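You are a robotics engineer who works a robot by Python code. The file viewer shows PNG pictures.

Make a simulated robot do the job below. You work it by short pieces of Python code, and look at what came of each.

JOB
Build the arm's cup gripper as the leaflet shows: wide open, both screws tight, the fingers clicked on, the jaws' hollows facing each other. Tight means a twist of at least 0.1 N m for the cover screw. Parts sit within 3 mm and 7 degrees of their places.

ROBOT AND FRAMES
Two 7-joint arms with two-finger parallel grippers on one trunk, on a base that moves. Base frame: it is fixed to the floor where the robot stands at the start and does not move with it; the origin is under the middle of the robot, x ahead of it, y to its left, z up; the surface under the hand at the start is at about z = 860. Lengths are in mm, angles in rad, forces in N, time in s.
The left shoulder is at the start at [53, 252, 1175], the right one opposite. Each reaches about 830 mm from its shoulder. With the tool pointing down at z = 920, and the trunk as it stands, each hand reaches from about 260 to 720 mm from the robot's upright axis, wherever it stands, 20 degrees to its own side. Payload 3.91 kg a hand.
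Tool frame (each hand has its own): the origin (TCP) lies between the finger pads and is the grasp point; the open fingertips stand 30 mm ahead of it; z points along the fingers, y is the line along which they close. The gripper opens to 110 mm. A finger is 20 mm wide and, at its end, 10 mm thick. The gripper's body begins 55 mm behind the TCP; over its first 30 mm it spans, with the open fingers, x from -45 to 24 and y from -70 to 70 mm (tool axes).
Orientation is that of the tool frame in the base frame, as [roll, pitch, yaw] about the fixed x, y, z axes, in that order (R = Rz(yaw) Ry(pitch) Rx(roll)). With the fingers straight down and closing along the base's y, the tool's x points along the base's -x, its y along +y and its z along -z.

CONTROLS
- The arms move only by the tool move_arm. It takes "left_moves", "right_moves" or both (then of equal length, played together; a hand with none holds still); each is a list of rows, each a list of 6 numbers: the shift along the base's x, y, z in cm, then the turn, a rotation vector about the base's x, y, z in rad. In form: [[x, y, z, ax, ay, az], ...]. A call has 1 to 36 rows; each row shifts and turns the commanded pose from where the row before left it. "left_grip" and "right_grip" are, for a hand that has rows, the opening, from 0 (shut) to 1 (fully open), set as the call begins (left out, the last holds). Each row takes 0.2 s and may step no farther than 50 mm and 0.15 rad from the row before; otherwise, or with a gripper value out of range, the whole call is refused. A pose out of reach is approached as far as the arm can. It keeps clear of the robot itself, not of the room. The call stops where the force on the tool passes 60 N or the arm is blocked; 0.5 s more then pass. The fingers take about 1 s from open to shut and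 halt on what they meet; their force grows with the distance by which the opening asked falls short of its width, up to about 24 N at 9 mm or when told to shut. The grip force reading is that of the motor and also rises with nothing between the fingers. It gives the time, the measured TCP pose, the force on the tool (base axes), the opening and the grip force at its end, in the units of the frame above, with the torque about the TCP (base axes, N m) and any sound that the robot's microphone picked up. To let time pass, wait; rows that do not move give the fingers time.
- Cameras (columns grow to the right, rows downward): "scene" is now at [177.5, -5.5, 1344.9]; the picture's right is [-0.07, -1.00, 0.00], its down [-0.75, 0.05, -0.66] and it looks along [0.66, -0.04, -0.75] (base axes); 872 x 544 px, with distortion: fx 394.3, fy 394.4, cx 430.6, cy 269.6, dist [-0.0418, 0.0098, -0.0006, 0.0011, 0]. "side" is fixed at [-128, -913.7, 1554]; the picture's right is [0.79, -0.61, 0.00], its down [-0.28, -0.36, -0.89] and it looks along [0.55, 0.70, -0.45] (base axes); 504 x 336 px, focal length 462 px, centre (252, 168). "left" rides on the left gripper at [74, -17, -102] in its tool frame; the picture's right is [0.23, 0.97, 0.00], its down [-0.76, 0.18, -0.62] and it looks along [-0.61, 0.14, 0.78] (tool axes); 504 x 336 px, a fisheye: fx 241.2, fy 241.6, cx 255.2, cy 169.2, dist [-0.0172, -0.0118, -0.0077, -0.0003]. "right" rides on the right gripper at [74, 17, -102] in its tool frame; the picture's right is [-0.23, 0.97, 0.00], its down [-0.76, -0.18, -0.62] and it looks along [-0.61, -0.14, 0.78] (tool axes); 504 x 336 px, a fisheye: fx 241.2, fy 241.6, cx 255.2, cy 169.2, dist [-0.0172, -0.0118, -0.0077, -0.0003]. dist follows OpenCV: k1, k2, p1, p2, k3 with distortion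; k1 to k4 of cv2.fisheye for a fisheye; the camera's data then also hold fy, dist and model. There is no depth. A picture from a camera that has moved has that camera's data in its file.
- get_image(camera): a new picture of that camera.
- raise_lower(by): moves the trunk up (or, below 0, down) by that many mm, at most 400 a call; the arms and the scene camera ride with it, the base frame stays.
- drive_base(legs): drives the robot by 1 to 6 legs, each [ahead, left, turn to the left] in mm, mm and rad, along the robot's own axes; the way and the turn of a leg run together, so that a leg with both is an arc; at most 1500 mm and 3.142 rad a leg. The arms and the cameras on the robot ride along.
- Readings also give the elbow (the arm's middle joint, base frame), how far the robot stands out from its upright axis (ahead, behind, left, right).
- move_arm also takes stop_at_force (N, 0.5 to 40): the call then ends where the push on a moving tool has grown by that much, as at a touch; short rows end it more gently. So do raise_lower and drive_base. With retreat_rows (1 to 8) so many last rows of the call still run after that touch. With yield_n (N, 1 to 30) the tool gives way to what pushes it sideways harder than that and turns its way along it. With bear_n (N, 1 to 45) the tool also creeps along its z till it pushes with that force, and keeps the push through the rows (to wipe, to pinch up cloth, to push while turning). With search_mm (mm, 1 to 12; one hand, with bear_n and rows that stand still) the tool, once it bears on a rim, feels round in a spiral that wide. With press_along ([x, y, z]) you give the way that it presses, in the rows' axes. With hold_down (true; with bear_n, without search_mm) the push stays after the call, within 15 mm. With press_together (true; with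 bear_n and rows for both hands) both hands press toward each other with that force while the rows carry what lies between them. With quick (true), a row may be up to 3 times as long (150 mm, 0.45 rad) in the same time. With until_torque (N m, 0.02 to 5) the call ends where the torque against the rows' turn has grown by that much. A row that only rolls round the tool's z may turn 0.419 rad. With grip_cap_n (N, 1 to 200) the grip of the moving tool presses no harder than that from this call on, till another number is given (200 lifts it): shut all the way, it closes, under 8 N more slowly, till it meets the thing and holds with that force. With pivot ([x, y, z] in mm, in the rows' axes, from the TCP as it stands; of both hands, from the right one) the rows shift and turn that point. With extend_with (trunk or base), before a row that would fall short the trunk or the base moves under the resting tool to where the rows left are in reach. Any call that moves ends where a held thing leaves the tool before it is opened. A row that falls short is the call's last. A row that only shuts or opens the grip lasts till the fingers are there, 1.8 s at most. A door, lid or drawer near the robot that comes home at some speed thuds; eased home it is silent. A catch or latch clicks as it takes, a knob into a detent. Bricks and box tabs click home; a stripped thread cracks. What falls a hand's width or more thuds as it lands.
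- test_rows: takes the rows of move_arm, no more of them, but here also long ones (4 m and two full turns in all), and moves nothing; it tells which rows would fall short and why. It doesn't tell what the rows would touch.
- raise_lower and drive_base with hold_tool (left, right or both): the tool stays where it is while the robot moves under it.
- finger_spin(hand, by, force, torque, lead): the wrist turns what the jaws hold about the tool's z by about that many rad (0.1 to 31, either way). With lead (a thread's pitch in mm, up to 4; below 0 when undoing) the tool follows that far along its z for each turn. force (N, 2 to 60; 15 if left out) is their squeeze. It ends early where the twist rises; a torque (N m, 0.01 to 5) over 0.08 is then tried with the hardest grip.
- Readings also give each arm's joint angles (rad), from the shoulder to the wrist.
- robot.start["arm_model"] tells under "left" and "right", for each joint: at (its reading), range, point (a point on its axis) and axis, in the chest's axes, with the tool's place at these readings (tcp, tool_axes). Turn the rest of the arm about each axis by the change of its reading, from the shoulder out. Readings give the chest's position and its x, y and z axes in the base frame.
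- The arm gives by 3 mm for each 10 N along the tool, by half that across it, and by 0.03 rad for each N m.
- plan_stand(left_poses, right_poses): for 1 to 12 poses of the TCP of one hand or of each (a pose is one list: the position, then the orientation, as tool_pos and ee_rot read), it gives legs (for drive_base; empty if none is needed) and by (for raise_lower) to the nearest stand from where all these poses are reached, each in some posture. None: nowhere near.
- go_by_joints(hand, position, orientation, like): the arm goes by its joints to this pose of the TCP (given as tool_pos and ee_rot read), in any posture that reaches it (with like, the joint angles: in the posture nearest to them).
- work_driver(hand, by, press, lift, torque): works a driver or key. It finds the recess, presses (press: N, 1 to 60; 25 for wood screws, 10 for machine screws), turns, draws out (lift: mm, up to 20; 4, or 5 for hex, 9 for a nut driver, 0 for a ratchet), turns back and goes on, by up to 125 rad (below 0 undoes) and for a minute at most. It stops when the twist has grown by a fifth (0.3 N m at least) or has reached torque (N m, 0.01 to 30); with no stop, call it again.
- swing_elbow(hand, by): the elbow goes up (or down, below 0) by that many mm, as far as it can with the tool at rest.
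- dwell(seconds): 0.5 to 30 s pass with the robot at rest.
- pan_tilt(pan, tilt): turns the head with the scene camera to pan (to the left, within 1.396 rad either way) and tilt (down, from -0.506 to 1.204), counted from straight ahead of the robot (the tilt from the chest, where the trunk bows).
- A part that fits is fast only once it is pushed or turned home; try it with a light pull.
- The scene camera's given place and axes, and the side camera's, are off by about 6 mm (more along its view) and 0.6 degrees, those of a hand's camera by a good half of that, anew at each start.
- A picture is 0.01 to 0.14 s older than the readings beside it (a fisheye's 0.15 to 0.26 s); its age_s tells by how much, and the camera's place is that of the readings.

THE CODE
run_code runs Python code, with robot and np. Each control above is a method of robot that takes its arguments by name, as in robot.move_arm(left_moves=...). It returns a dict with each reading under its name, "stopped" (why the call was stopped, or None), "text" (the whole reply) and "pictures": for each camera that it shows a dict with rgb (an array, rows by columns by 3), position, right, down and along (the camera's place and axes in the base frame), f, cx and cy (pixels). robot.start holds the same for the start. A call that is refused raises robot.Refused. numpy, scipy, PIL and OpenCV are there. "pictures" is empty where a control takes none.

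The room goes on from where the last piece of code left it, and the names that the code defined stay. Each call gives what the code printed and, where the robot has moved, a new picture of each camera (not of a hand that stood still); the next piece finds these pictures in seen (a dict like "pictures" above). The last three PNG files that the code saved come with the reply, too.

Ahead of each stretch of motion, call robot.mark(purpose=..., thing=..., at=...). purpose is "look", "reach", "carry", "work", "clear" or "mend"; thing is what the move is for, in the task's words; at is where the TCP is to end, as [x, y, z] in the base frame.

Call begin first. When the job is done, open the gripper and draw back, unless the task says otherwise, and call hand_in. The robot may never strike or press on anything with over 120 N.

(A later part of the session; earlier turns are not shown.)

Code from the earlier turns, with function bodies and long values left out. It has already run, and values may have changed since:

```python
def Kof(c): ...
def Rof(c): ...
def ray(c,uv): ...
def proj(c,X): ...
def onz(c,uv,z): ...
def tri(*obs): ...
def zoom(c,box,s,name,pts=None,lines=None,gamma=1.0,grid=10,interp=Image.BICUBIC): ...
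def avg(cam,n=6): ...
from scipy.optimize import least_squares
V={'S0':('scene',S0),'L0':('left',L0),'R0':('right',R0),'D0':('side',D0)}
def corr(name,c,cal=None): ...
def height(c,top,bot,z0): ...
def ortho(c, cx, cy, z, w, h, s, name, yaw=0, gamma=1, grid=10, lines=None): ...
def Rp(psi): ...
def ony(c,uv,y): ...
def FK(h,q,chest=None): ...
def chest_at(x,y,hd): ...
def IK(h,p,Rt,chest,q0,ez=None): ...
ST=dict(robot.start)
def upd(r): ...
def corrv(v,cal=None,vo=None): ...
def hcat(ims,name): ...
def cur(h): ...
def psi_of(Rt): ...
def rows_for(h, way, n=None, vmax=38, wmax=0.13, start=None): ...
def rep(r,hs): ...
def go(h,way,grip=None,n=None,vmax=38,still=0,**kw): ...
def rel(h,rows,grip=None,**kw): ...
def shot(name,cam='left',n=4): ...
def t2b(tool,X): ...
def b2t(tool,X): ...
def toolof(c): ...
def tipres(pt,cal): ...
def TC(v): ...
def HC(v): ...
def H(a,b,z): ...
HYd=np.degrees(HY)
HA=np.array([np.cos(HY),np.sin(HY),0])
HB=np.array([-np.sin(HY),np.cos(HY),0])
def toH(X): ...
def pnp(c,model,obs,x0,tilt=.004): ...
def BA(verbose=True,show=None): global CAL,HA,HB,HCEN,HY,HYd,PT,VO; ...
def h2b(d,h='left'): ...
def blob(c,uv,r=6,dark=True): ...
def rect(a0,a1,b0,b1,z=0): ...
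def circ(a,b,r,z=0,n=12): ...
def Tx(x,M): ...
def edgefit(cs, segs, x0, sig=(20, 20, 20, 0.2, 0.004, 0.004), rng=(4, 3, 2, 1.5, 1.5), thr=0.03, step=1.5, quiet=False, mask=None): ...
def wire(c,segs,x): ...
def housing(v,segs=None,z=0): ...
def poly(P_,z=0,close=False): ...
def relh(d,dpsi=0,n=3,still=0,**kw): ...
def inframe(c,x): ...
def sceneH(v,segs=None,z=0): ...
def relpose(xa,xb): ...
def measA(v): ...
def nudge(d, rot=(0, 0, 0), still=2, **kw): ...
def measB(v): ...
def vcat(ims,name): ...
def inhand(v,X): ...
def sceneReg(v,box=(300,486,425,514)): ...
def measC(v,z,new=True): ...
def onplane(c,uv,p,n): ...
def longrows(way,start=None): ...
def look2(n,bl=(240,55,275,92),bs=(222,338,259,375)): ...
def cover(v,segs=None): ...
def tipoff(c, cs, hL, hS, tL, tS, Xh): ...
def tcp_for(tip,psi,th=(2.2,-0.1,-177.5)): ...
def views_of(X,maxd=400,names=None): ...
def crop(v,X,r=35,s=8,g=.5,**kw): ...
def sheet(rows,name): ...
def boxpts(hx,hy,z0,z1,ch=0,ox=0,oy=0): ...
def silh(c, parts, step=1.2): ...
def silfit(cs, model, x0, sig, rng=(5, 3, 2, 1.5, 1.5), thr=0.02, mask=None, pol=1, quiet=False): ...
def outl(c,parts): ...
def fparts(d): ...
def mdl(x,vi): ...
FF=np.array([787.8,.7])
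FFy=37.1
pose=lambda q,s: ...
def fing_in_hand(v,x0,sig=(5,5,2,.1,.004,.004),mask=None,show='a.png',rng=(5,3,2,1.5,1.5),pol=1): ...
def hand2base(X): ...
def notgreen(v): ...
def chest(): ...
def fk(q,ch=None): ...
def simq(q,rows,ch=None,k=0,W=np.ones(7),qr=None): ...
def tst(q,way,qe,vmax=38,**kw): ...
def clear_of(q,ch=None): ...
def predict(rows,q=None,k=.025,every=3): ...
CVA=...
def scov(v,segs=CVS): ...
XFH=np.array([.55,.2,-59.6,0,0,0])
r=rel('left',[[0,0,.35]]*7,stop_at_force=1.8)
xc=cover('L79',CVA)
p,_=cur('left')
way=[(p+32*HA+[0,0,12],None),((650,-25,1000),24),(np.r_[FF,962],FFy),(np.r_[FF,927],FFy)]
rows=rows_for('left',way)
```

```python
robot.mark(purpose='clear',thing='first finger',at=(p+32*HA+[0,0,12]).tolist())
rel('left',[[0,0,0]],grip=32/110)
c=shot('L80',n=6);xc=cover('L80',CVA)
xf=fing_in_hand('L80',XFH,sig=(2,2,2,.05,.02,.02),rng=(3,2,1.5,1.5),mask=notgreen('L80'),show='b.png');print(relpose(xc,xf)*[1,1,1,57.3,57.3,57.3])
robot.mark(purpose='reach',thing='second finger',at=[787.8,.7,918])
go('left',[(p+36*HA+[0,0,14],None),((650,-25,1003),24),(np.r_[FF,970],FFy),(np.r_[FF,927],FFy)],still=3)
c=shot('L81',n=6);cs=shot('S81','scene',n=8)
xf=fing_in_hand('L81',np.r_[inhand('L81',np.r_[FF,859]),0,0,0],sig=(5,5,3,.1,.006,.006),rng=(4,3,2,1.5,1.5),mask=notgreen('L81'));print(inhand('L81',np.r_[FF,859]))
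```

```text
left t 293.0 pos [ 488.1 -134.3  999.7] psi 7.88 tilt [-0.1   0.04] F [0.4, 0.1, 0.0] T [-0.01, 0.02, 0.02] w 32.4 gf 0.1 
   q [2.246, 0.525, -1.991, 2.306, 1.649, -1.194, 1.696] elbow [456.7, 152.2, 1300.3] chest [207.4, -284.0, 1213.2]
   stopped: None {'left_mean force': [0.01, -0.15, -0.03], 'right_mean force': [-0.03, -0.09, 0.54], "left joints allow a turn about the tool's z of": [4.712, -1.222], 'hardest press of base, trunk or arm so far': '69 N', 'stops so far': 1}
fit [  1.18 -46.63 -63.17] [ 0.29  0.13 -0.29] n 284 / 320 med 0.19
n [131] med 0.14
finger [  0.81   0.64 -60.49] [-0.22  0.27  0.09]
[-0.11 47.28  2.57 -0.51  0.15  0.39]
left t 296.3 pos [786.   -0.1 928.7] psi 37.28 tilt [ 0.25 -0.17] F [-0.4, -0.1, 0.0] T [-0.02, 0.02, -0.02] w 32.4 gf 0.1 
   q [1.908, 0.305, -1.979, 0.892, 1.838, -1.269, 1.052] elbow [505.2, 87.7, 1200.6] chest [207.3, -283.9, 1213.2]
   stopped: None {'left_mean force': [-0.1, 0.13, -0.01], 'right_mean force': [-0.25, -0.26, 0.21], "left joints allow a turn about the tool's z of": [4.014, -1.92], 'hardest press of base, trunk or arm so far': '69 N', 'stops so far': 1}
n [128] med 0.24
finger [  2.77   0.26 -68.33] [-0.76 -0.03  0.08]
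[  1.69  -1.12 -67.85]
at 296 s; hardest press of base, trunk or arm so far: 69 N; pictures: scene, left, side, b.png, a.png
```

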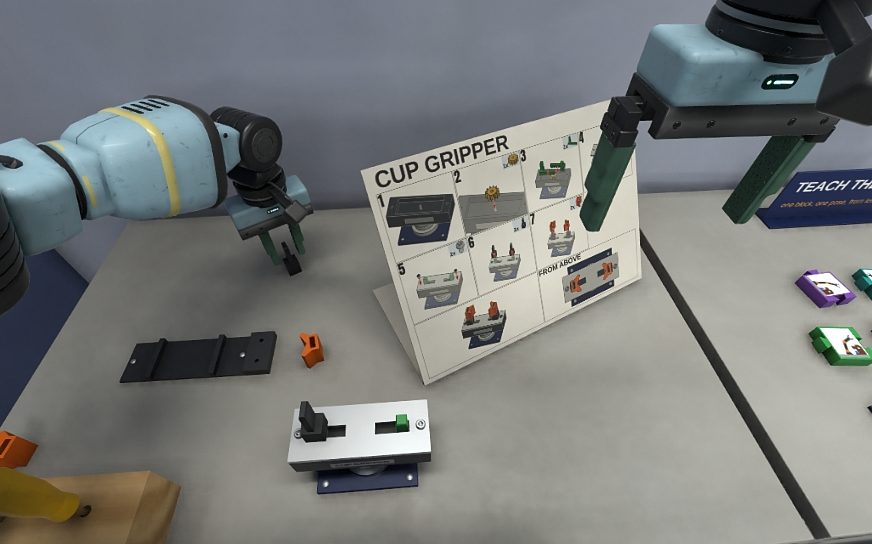

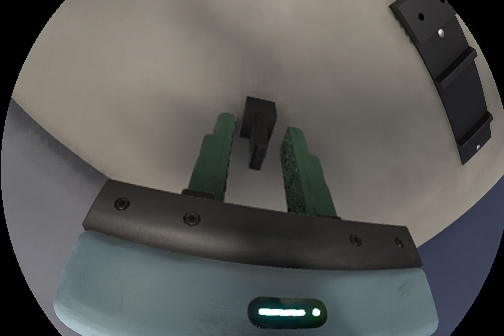

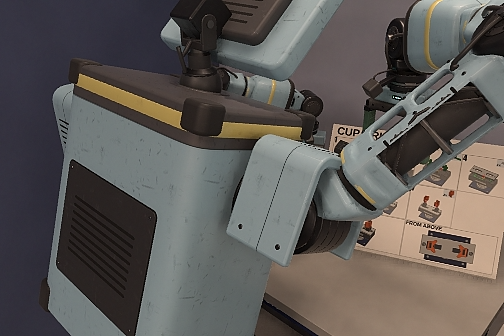

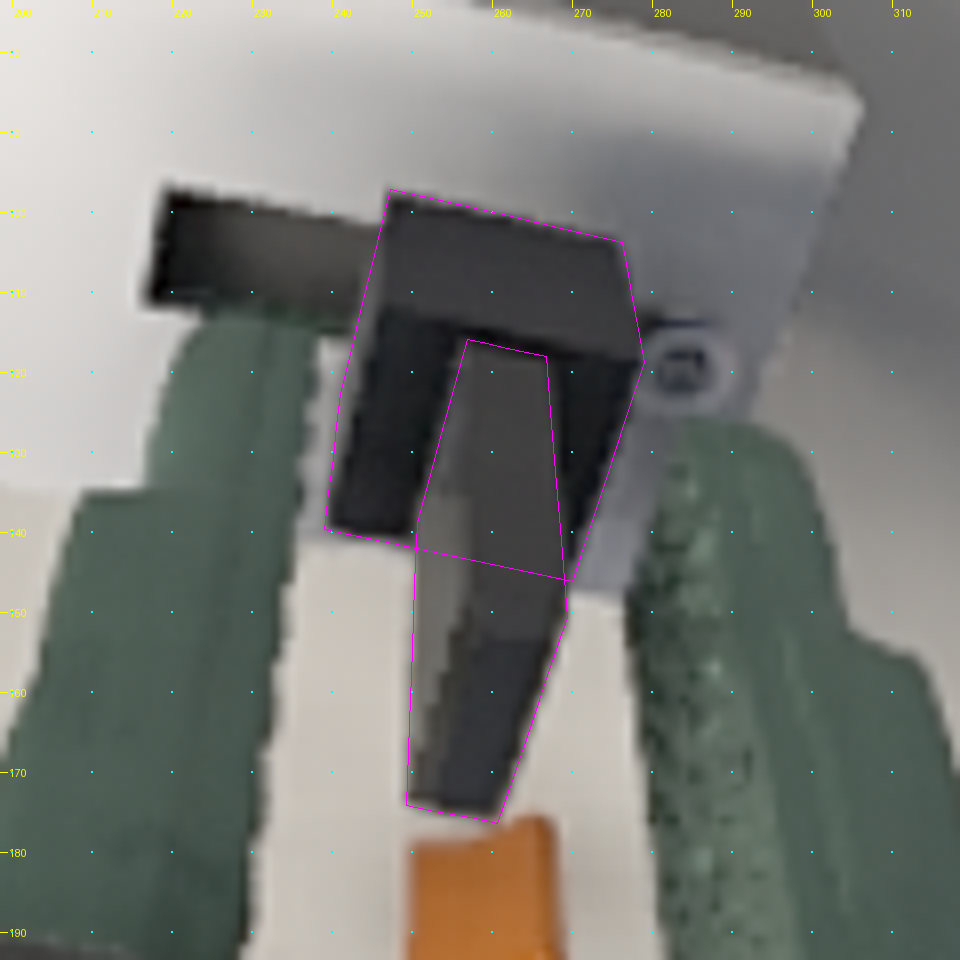

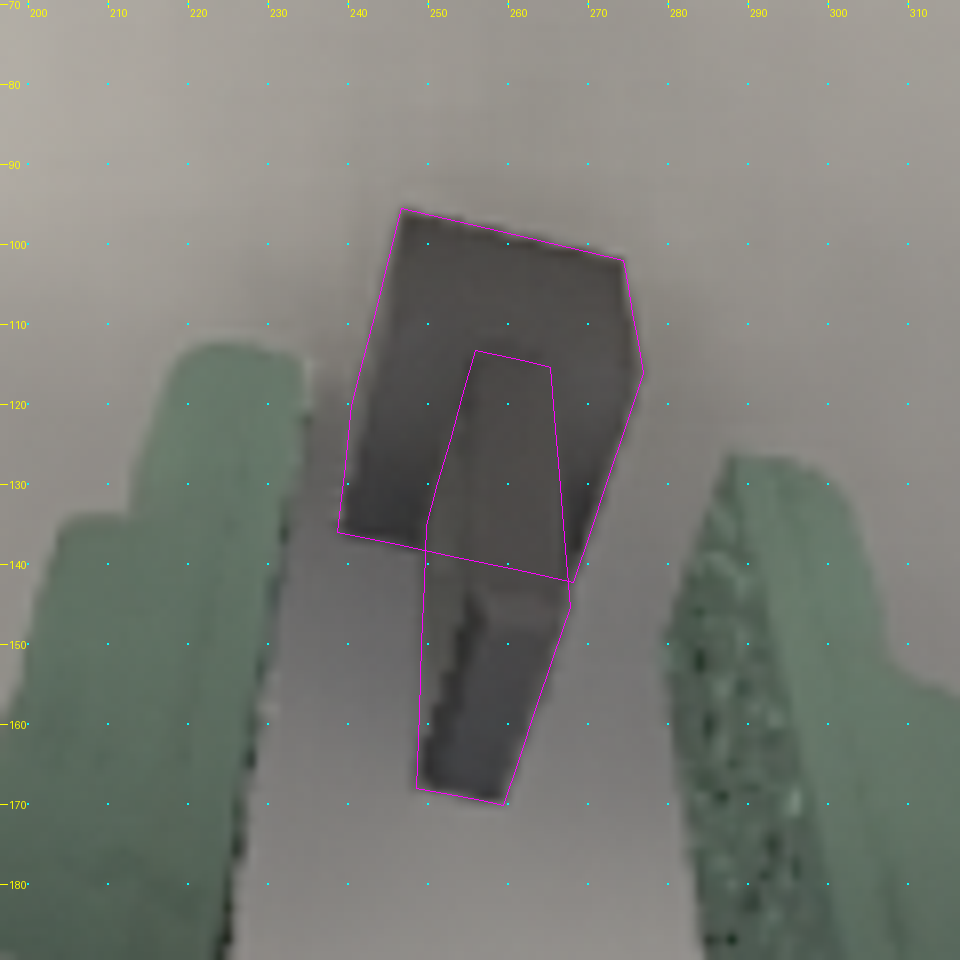

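```python
relh([2.1,0,-8.8],dpsi=-.5,n=3,still=1)
rel('left',[[0,0,0],[0,0,0]],grip=0)
c=shot('L82',n=6)
xf=fing_in_hand('L82',[.5,.3,-59.5,0,0,0],sig=(3,.3,1,.01,.004,.006),rng=(3,2,1.5,1.5),mask=notgreen('L82'));XFH=np.r_[xf[:3],0,0,0]
p,_=cur('left')
way=[(p+[-2,0,35],None),((640,-25,1015),22),(H(52,15,1032),11),(H(3,-44,1029),HYd),(H(-.5,-47,1023),HYd-.2)]
rows=rows_for('left',way);t=robot.test_rows(left_moves=rows)['text'];print(t)
if 5.5<ST['left_width']<7.5 and t.startswith('every'):
    robot.mark(purpose='carry',thing='second finger to the right post',at=H(0,-47,1020).tolist())
    go('left',way,still=3)
    c=shot('L83',n=6);cs=shot('S83','scene',n=6)
    CVB=[((a[0],-a[1],a[2]),(b[0],-b[1],b[2])) for a,b in CVA]
    xc=cover('L83',CVB);print('finger in cover frame',relpose(xc,XFH)*[1,1,1,57.3,57.3,57.3])
    hc=inframe(HC('L83'),xc)
    zoom(hc,(215,60,395,180),7,'b.png',gamma=.6,lines=wire(hc,CVB,np.zeros(6))+[proj(hc,[(-6,-46.5+s,0),(-6,-46.5+s,19)]) for s in (-6,6)])
```

```text
left t 297.4 pos [789.5   2.  919.2] psi 36.93 tilt [ 0.28 -0.22] F [0.6, -0.3, -0.7] T [0.03, 0.01, 0.02] w 32.4 gf 0.0 
   q [1.885, 0.29, -1.972, 0.85, 1.836, -1.265, 1.021] elbow [500.7, 82.5, 1190.9] chest [207.3, -283.9, 1213.2]
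   stopped: None {"left joints allow a turn about the tool's z of": [4.014, -2.094], 'hardest press of base, trunk or arm so far': '69 N', 'stops so far': 1}
left t 298.4 pos [789.5   2.1 919.1] psi 36.93 tilt [ 0.28 -0.22] F [0.8, -0.4, -0.6] T [-0.04, 0.01, 0.0] w 6.2 gf 23.8 
   q [1.885, 0.29, -1.972, 0.85, 1.836, -1.265, 1.021] elbow [500.7, 82.5, 1190.9] chest [207.3, -283.9, 1213.2]
   stopped: None {'left_mean force': [0.1, -0.01, -0.02], 'right_mean force': [0.17, 0.15, -0.15], "left joints allow a turn about the tool's z of": [4.014, -2.094], 'hardest press of base, trunk or arm so far': '69 N', 'stops so far': 1}
n [46] med 0.14
finger [ -0.4    0.2  -60.28] [0.01 0.06 0.02]
every row is in reach
left t 301.9 pos [ 502.3 -227.8 1022.1] psi 8.11 tilt [-0.3   0.25] F [0.2, 0.4, -0.8] T [0.06, -0.01, 0.01] w 6.2 gf 23.7 
   q [2.251, 0.244, -1.883, 2.112, 1.773, -1.204, 1.775] elbow [490.0, 63.6, 1315.7] chest [207.4, -284.0, 1213.1]
   stopped: None {'left_mean force': [0.27, 0.01, 0.21], 'right_mean force': [-0.02, -0.08, 0.01], "left joints allow a turn about the tool's z of": [4.712, -1.571], 'hardest press of base, trunk or arm so far': '69 N', 'stops so far': 1}
fit [  0.14  46.3  -83.82] [-0.05  0.06 -0.08] n 228 / 320 med 0.19
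finger in cover frame [ -0.47 -46.08  23.59   0.05  -0.06   0.08]
at 302 s; hardest press of base, trunk or arm so far: 69 N; pictures: scene, left, side, a.png, b.png
```

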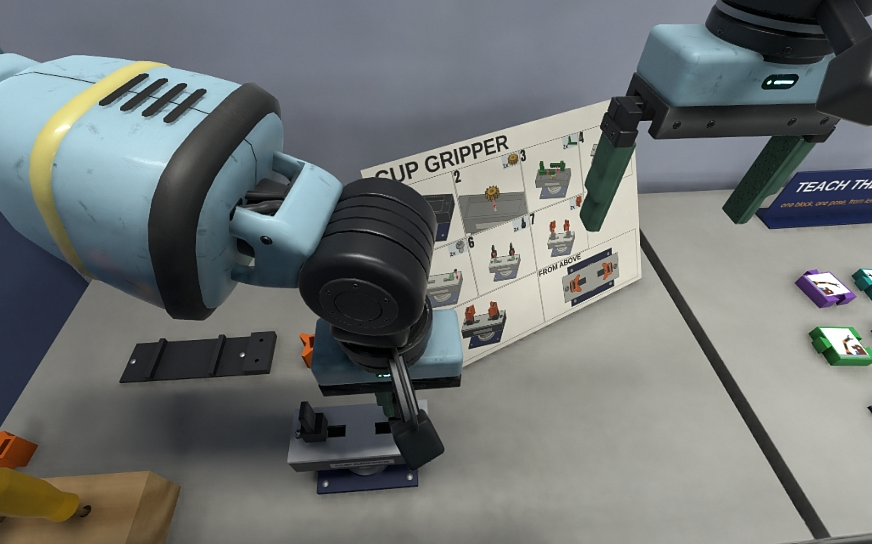

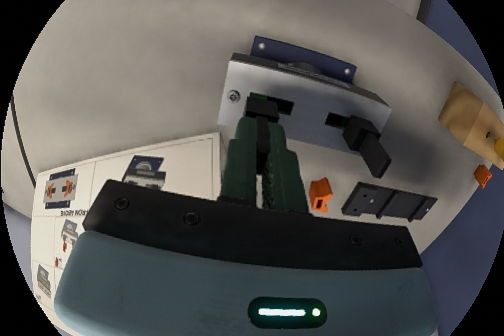

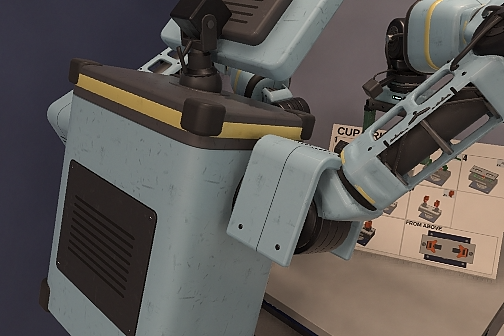

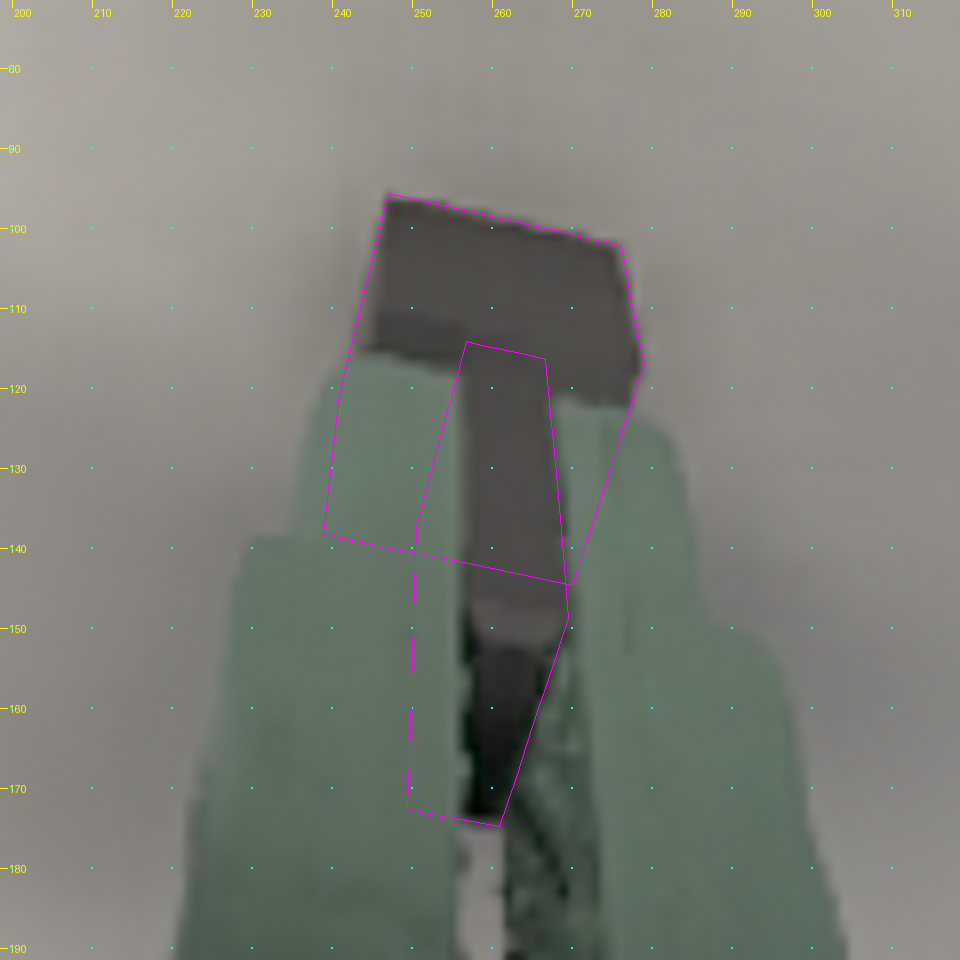

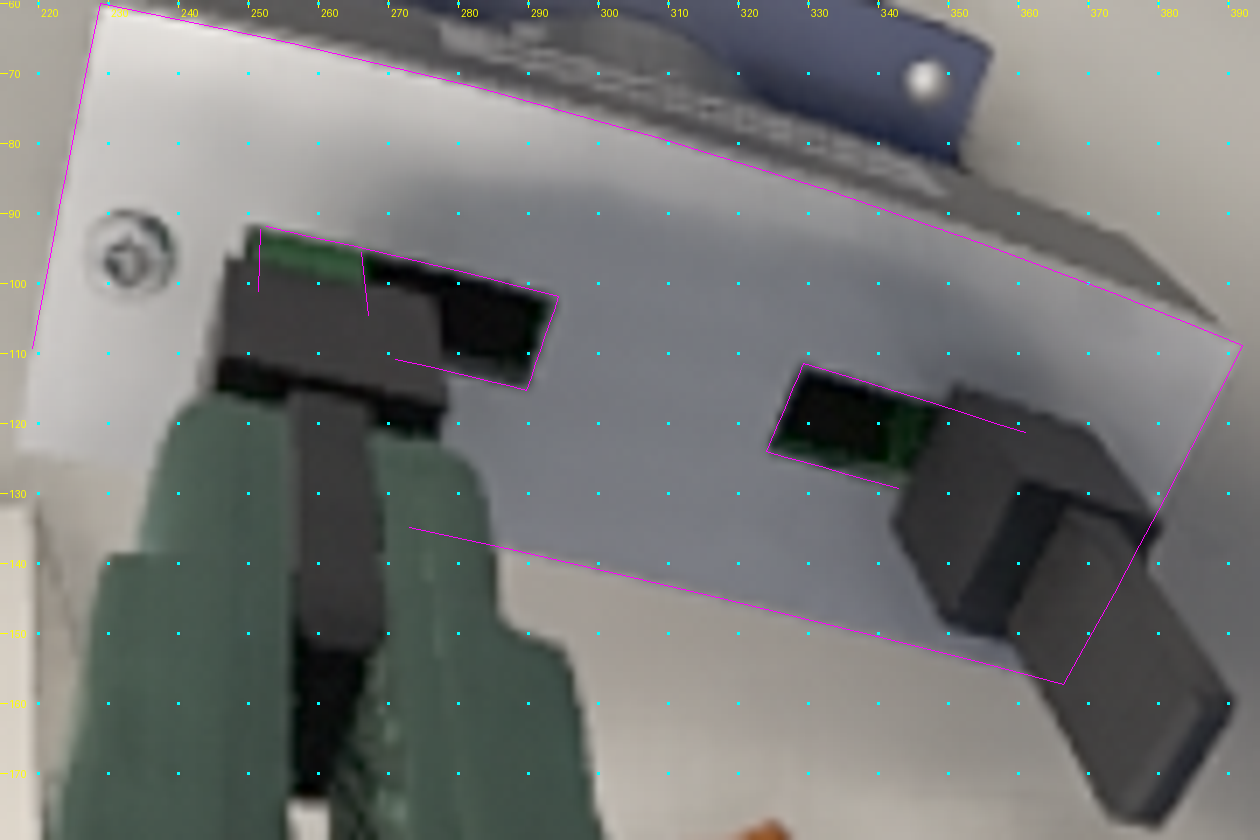

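```python
robot.mark(purpose='work',thing='second finger onto the right post',at=H(0,-47,1000).tolist())
r=rel('left',[(.45*HA-.3*HB+[0,0,-2]).tolist(),[0,0,-2],[0,0,-2.5]]+[[0,0,-4]]*3+[[0,0,-2]]*5,stop_at_force=16)
c=shot('L84',n=6);xc=cover('L84',CVB);print('finger in cover frame',relpose(xc,XFH)*[1,1,1,57.3,57.3,57.3])
xf=fing_in_hand('L84',XFH,sig=(.5,.3,3,.01,.004,.006),rng=(3,2,1.5,1.5),mask=notgreen('L84'))
```

```text
left t 304.3 pos [ 501.8 -227.9 1000.1] psi 8.17 tilt [-0.3  -0.16] F [-1.1, 1.6, 13.2] T [0.19, -0.06, -0.01] w 6.2 gf 23.8 
   q [2.213, 0.223, -1.918, 2.107, 1.712, -1.18, 1.801] elbow [496.1, 62.2, 1300.8] chest [206.0, -283.7, 1213.4]
   stopped: None {"left joints allow a turn about the tool's z of": [4.712, -1.222], 'heard': 'snap', 'hardest press of base, trunk or arm so far': '69 N', 'stops so far': 1}
fit [  0.05  47.85 -62.46] [-0.01  0.17  0.03] n 209 / 320 med 0.20
finger in cover frame [ -0.44 -47.65   2.32   0.01  -0.17  -0.03]
n [39] med 0.13
finger [ -0.45   0.3  -60.14] [-0.07 -0.01  0.03]
at 304 s; hardest press of base, trunk or arm so far: 69 N; pictures: scene, left, side, a.png
```

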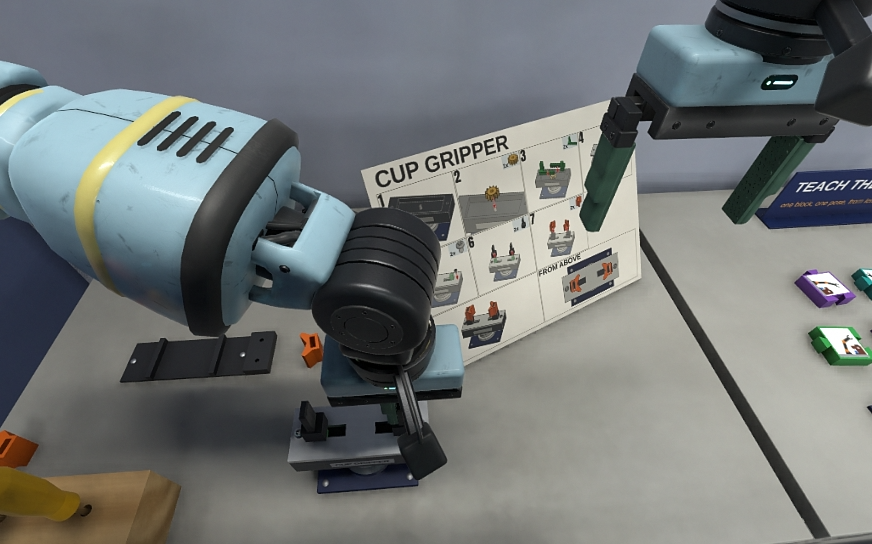

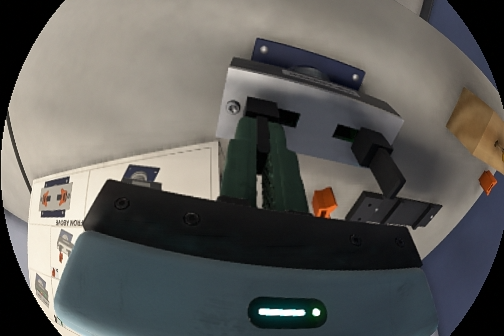

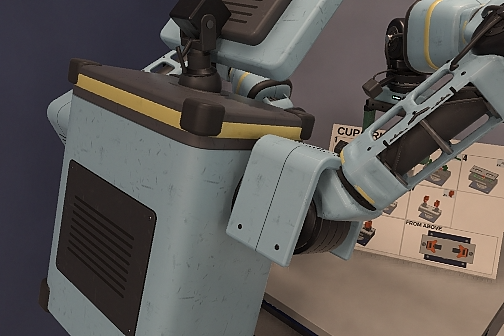

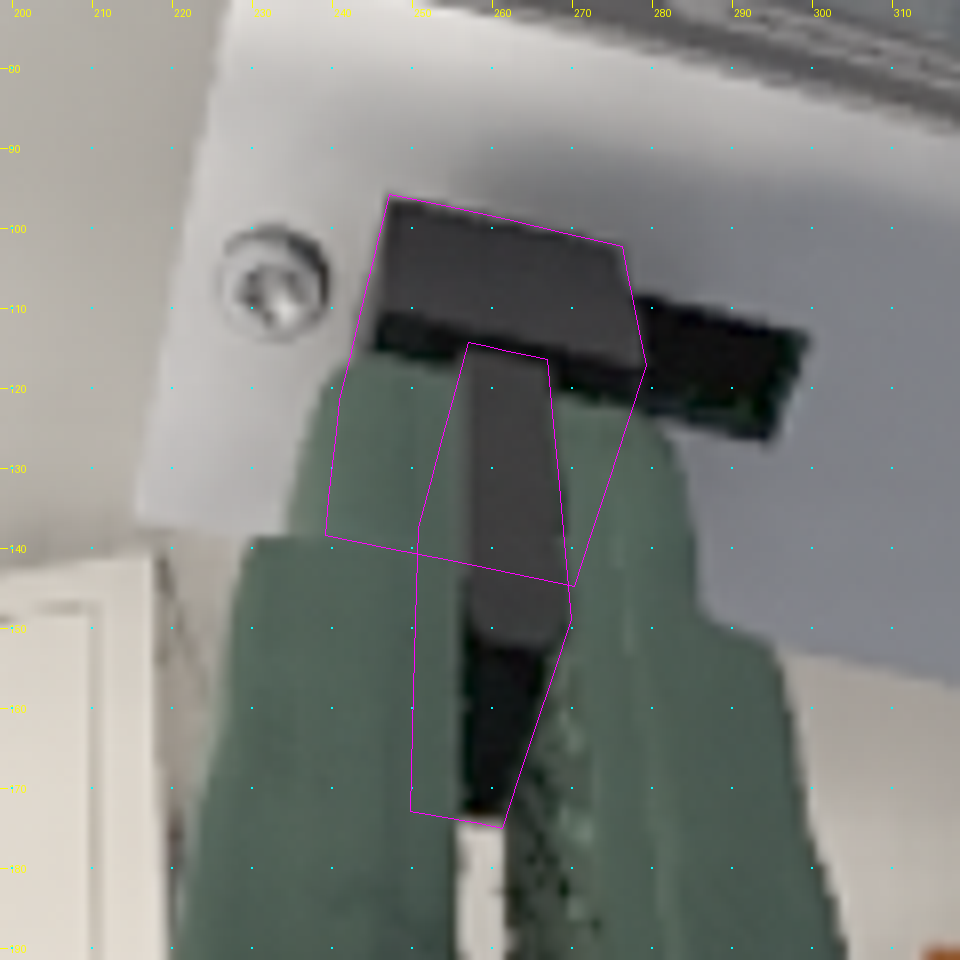

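```python
r=rel('left',[[0,0,3],[0,0,1.8],[0,0,0],[0,0,0]])
f0=r['left_mean force'][2]
if f0>-1.5 and 'heard' not in r: r=rel('left',[[0,0,.35]]*12,stop_at_force=max(1,2.2+f0))
c=shot('L85',n=4);xc=cover('L85',CVB);print('finger in cover frame',relpose(xc,XFH)*[1,1,1,57.3,57.3,57.3])
J1=PT['jaw1']-[0,0,15];J2=np.array([455,259,878.])
print(views_of(J1,300));print(views_of(J2,420))
```

```text
left t 305.2 pos [ 502.1 -227.9 1000.3] psi 8.17 tilt [-0.32 -0.05] F [-0.2, 0.3, 2.7] T [0.06, -0.07, -0.01] w 6.2 gf 23.8 
   q [2.213, 0.225, -1.916, 2.107, 1.716, -1.182, 1.799] elbow [498.5, 58.1, 1299.1] chest [206.3, -282.9, 1213.4]
   stopped: None {'left_mean force': [0.38, 0.54, 2.84], 'right_mean force': [-0.46, 0.0, 0.04], "left joints allow a turn about the tool's z of": [4.712, -1.222], 'hardest press of base, trunk or arm so far': '69 N', 'stops so far': 1}
left t 308.5 pos [ 502.3 -227.8 1000.6] psi 8.17 tilt [-0.22  0.08] F [-0.7, 0.3, -1.7] T [0.0, -0.01, 0.0] w 6.2 gf 23.8 
   q [2.211, 0.227, -1.915, 2.107, 1.716, -1.182, 1.796] elbow [495.6, 61.0, 1299.5] chest [206.5, -282.9, 1213.5]
   stopped: stopped in row 12 (left hand): the force on the tool changed by as much as was asked; the commanded pose now lies on the row's line, as far along as the tool got {"left joints allow a turn about the tool's z of": [4.712, -1.222], 'hardest press of base, trunk or arm so far': '69 N', 'stops so far': 1, 'stopped in row 12 (left hand)': "the force on the tool changed by as much as was asked; the commanded pose now lies on the row's line, as far along as the tool got"}
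fit [ -0.93  48.08 -62.14] [ 0.71  0.19 -1.26] n 243 / 320 med 0.35
finger in cover frame [ -0.02 -47.88   2.01  -0.72  -0.17   1.27]
[('L7', [325, 212], 296), ('L8', [324, 213], 299), ('L9', [327, 220], 292), ('L13', [254, 208], 298), ('L14', [255, 217], 291), ('L17', [432, 30], 268), ('L18', [435, 28], 264), ('L19', [435, 28], 264), ('L20', [435, 30], 264), ('L21', [441, 31], 254), ('L23', [215, 277], 291), ('L24', [413, 63], 269), ('L26', [427, 73], 248), ('L27', [427, 73], 248), ('L31', [429, 71], 248), ('L40', [185, 73], 296), ('L44', [146, 77], 165), ('L45', [132, 89], 150), ('L46', [133, 87], 150), ('L47', [390, 124], 271), ('L48', [392, 123], 269), ('L49', [397, 128], 262), ('L50', [397, 128], 262), ('L51', [208, 206], 209), ('L52', [207, 213], 200), ('L55', [413, 24], 294), ('L68', [324, 246], 289), ('L69', [323, 251], 284)]
[('L0', [328, 92], 367), ('L32', [292, 120], 392), ('L33', [299, 150], 322), ('L34', [299, 150], 321), ('L40', [456, 64], 404), ('L43', [292, 125], 385), ('L44', [480, 189], 360), ('L45', [485, 199], 352), ('L46', [485, 198], 352), ('L56', [292, 120], 392), ('L57', [298, 149], 325), ('L63', [290, 123], 390), ('L65', [295, 139], 349)]
at 308 s; hardest press of base, trunk or arm so far: 69 N; pictures: scene, side
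```

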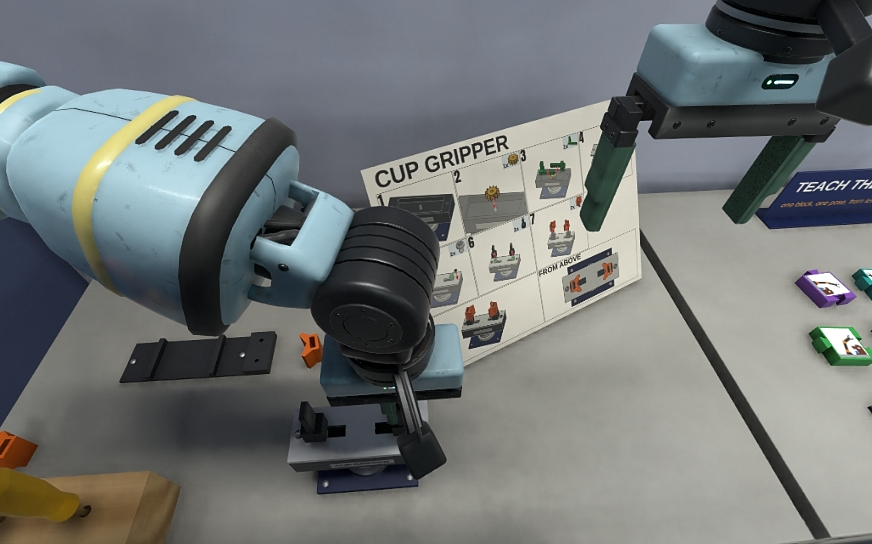

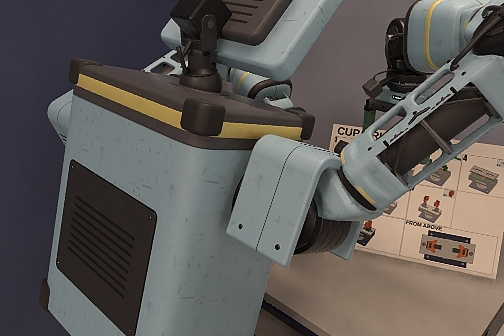

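```python
sheet([[crop(v,J1,r=r_,s=560/2/r_,g=.8) for v,r_ in (('L44',45),('L45',48),('L83',28))],[crop(v,J1,r=r_,s=560/2/r_,g=.8) for v,r_ in (('L26',32),('L49',30),('S81',25))]],'a.png')
sheet([[crop(v,J2,r=r_,s=560/2/r_,g=.8) for v,r_ in (('L0',22),('L56',22),('L45',26))],[crop(v,J2,r=r_,s=560/2/r_,g=.8) for v,r_ in (('L40',22),('L70',22),('S65',35))]],'b.png')
```

```text
at 308 s; hardest press of base, trunk or arm so far: 69 N; pictures: a.png, b.png
```

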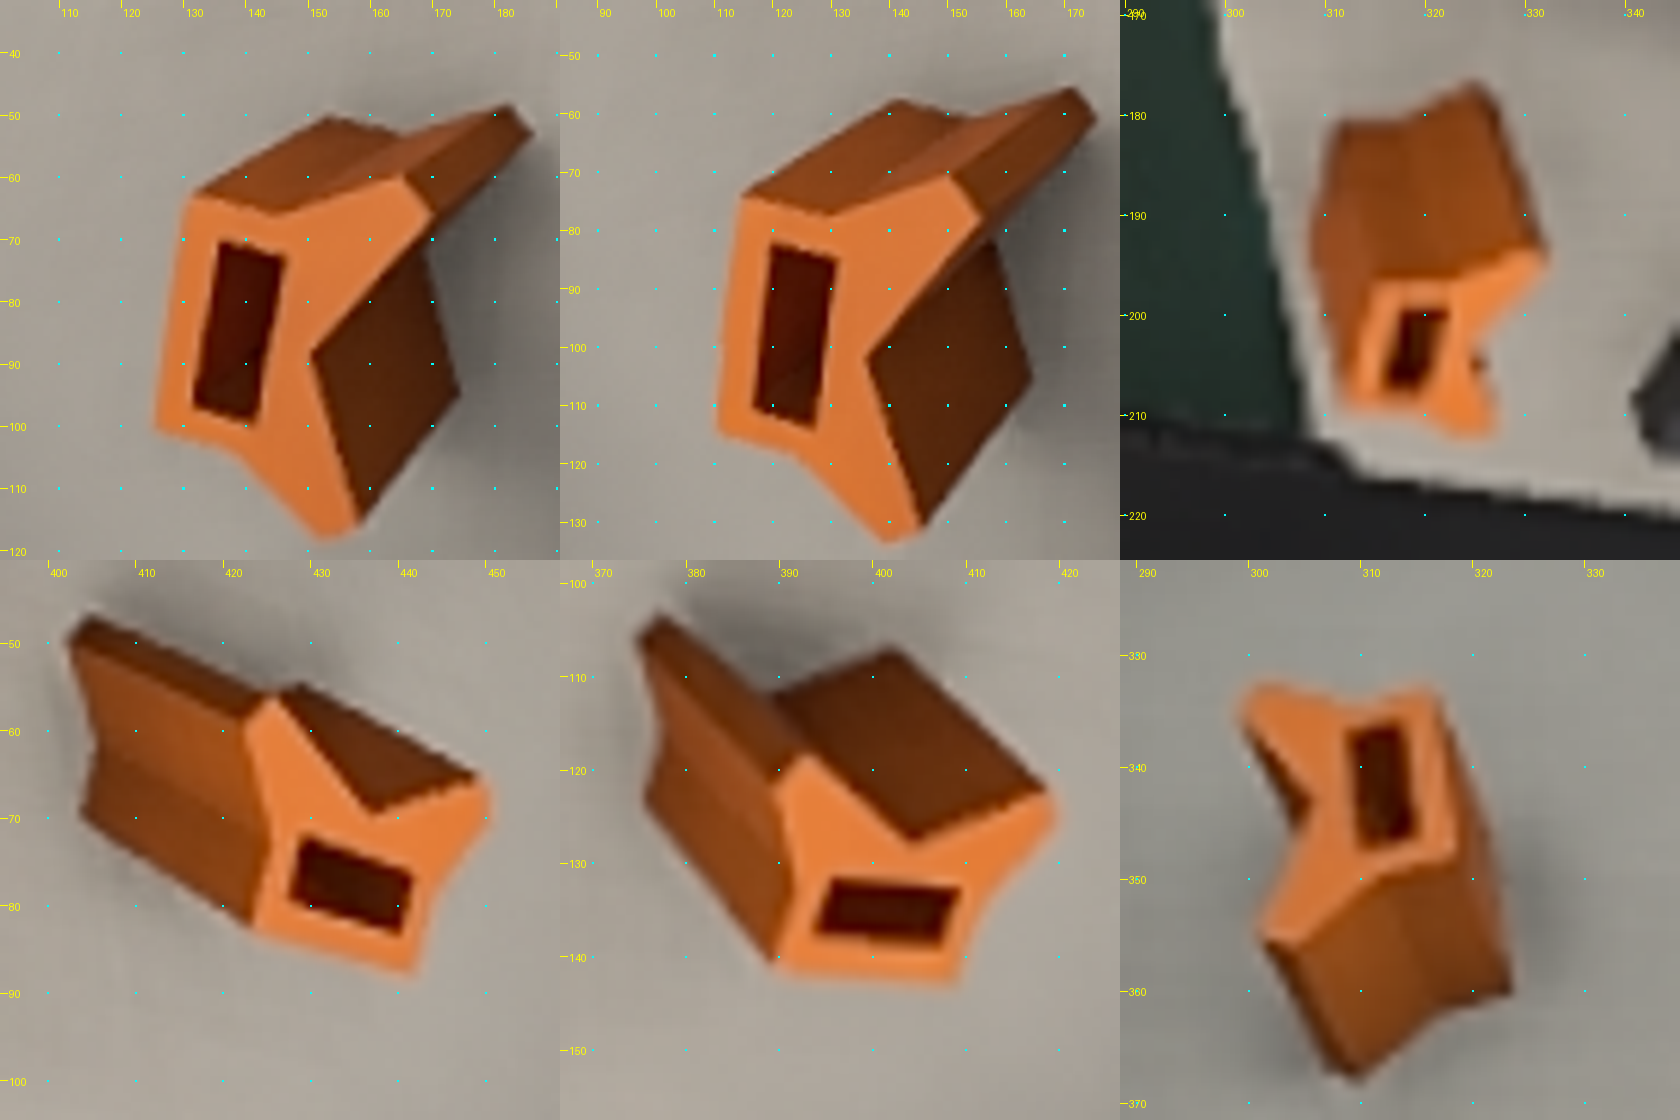

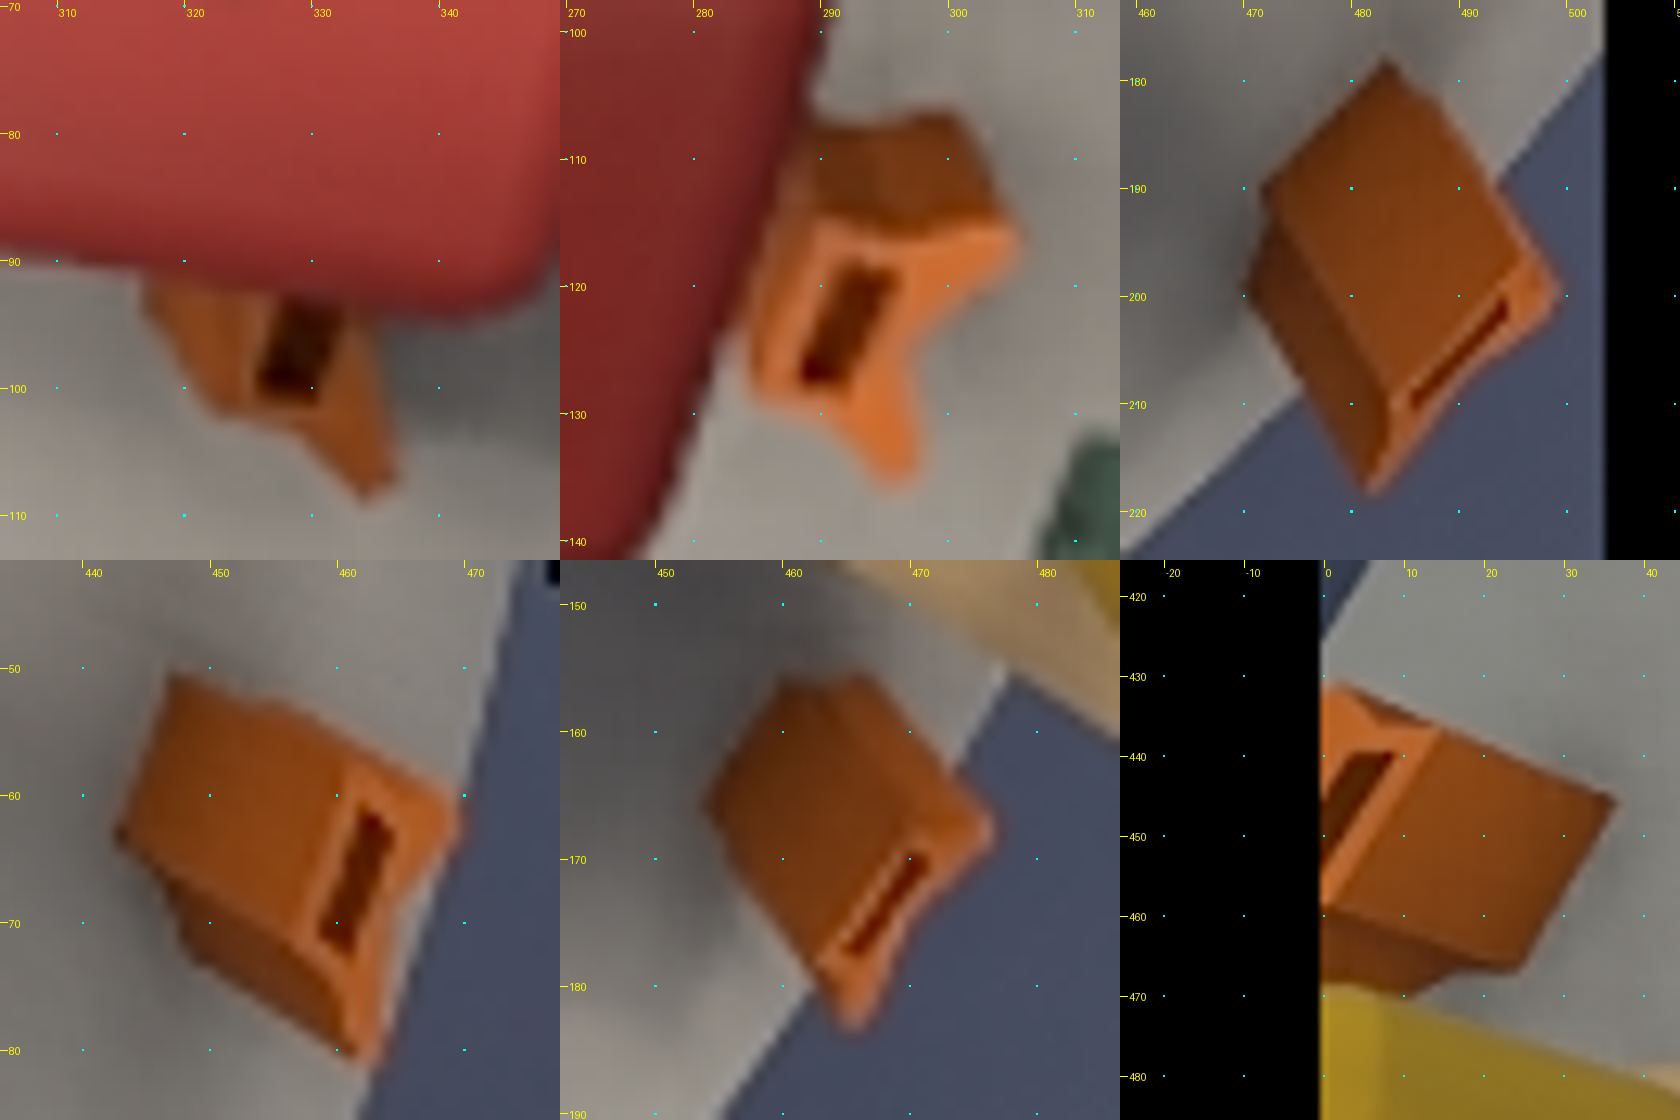

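```python
def jprof(d):
    w,yb,ys,x1,y1,x2,y2,yv=d[:8]
    return np.array([(-w,-yb),(-w,ys),(-x1,y1),(-x2,y2),(0,yv),(x2,y2),(x1,y1),(w,ys),(w,-yb)])
def jpts(d):
    P_=jprof(d);sx,sy,h=d[8:11]
    return np.r_[np.c_[P_,np.full(9,h)],[(-sx,-sy,h),(-sx,sy,h),(sx,sy,h),(sx,-sy,h)],np.c_[P_[[0,2,3,5]],np.zeros(4)]]
ob=np.array([(114.8,74),(130,77.6),(150.2,70.6),(155.8,78.2),(136.3,101.8),(145.2,131.2),(139,133.8),(124,118.3),(110.3,114.8),(119.8,82.3),(131,85),(127.2,114),(116.8,110.6),(141.8,57.7),(171.4,55.7),(175.7,60.8),(164.5,105.7)])
c45=corrv('L45')
s=least_squares(lambda x:(proj(c45,Tx([x[11],x[12],859,x[13],0,0],jpts(x)))-ob).ravel(),[13,7,3,20,15,17,19,7,9.5,3.5,34,626,-83,.35])
print(s.x,np.degrees(s.x[13]),abs(s.fun).max())
def jparts(d):
    P_=jprof(d);h=d[10];ext=lambda Q:np.r_[np.c_[Q,np.zeros(len(Q))],np.c_[Q,np.full(len(Q),h)]]
    return [ext(P_[[0,1,4,7,8]]),ext(np.r_[P_[[1,2,3,4]],[[-6,0]]]),ext(np.r_[P_[[7,6,5,4]],[[6,0]]])]
vs=['L44','L45','L83','L26','L49','S81','L56','L45','L40','L70'];who=[0]*6+[1]*4
def orange(c_):
    r_=np.asarray(c_['rgb'],float);return dict(c_,rgb=np.repeat(np.clip(255-330*(r_[...,0]-r_[...,2])/(r_[...,0]+r_[...,2]+10),0,255)[...,None],3,2))
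cams=[corrv(v) for v in vs]
def mdl(x,vi):
    k=who[vi];q=x[11+3*k:14+3*k];o=x[17+3*vi:20+3*vi]
    return [Tx([q[0],q[1],859,q[2],0,0],P_)+o for P_ in jparts(x[:11])]
j2=onz(corrv('L56'),(292,123.3),893.5);j2b=onz(corrv('L56'),(290,128.3),893.5)-onz(corrv('L56'),(294.2,118.5),893.5);print(j2,np.degrees(np.arctan2(j2b[1],j2b[0])))
x0=np.r_[s.x,j2[:2],np.arctan2(j2b[1],j2b[0]),np.zeros(30)]
sg=np.r_[np.ones(8),.01,.01,2,5,5,.2,5,5,.2,np.ones(21),2*np.ones(9)]
x=silfit(cams,mdl,x0,sg,pol=0,rng=(3,2,1.5,1.2),mask=lambda vi,p:(p[:,0]>289) if vi==6 else np.ones(len(p),bool));print(x[:11],x[11:13],np.degrees(x[13]),x[14:16],np.degrees(x[16]));print(x[17:].reshape(-1,3));XJ=x
ims=[crop(v,[J1,J2][who[i]],r=48 if i<2 else 24 if who[i] else 32,s=160/(48 if i<2 else 24 if who[i] else 32),lines=outl(cams[i],mdl(x,i)),grid=0,g=.8) for i,v in enumerate(vs)]
sheet([ims[:5],ims[5:]],'a.png')
```

```text
[ 12.67   7.48   1.96  19.43  12.66  16.48  16.42   8.19   8.87   3.54  34.82 624.44 -82.01   0.36] 20.542546252940618 0.4474535649707576
[454.09 256.27 893.5 ] 5.241236628995088
n [153, 171, 56, 92, 90, 56, 29, 46, 45, 27] med 0.08
[12.73  7.86  1.99 19.55 12.92 16.69 16.72  7.88  8.87  3.54 35.56] [624.72 -83.4 ] 20.84220641694606 [454.31 255.28] 5.498125567796594
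[[-0.    1.85 -0.12]
 [ 0.67  1.13 -1.86]
 [ 0.38 -1.77 -0.84]
 [-0.6   0.01 -0.35]
 [-1.33 -0.84 -0.84]
 [ 0.72 -0.3   0.4 ]
 [-0.44  0.64 -0.11]
 [ 0.81 -1.52 -1.47]
 [ 0.46 -0.35  1.04]
 [ 0.5  -0.86 -0.25]]
at 308 s; hardest press of base, trunk or arm so far: 69 N; pictures: a.png
```

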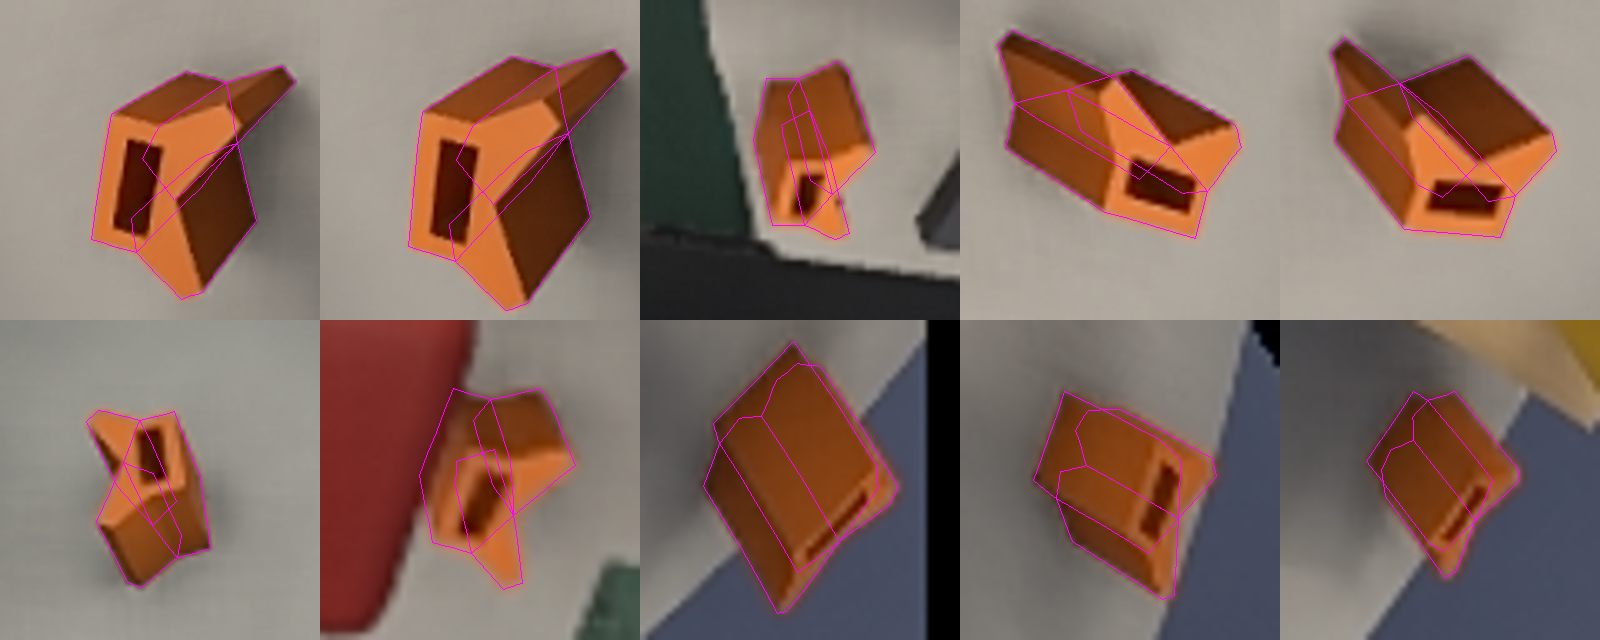

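```python
JD=XJ[:11].copy();JD[10]=35.3;JW1=np.array([624.7,-83.4]);J1y=20.8;JW2=np.array([454.3,255.3]);J2y=5.5
def boxl(x0,x1,y0,y1,z0,z1): return rect(x0,x1,y0,y1,z0)+rect(x0,x1,y0,y1,z1)+[((a,b,z0),(a,b,z1)) for a in (x0,x1) for b in (y0,y1)]
ims=[]
BODY=[(-24,26,-70,70,55,105),(24,46,-28,28,75,130),(-102,-62,-42,0,88,135)]
for v in ('S55','S58','S67','S81'):
    c_=corrv(v);p_,R_=V[v][1]['tool'];x=np.r_[p_,np.radians(psi_of(R_)),0,0]
    u=proj(c_,p_+[0,0,100]);r_=90 if v=='S81' else 170
    ims.append(zoom(c_,(u[0]-r_,u[1]-r_*.8,u[0]+r_,u[1]+r_*.8),400/r_,None,grid=0,gamma=.7,lines=wire(c_,sum([boxl(*b) for b in BODY],[]),x)))
sheet([ims[:2],ims[2:]],'a.png')
```

```text
at 308 s; hardest press of base, trunk or arm so far: 69 N; pictures: a.png
```

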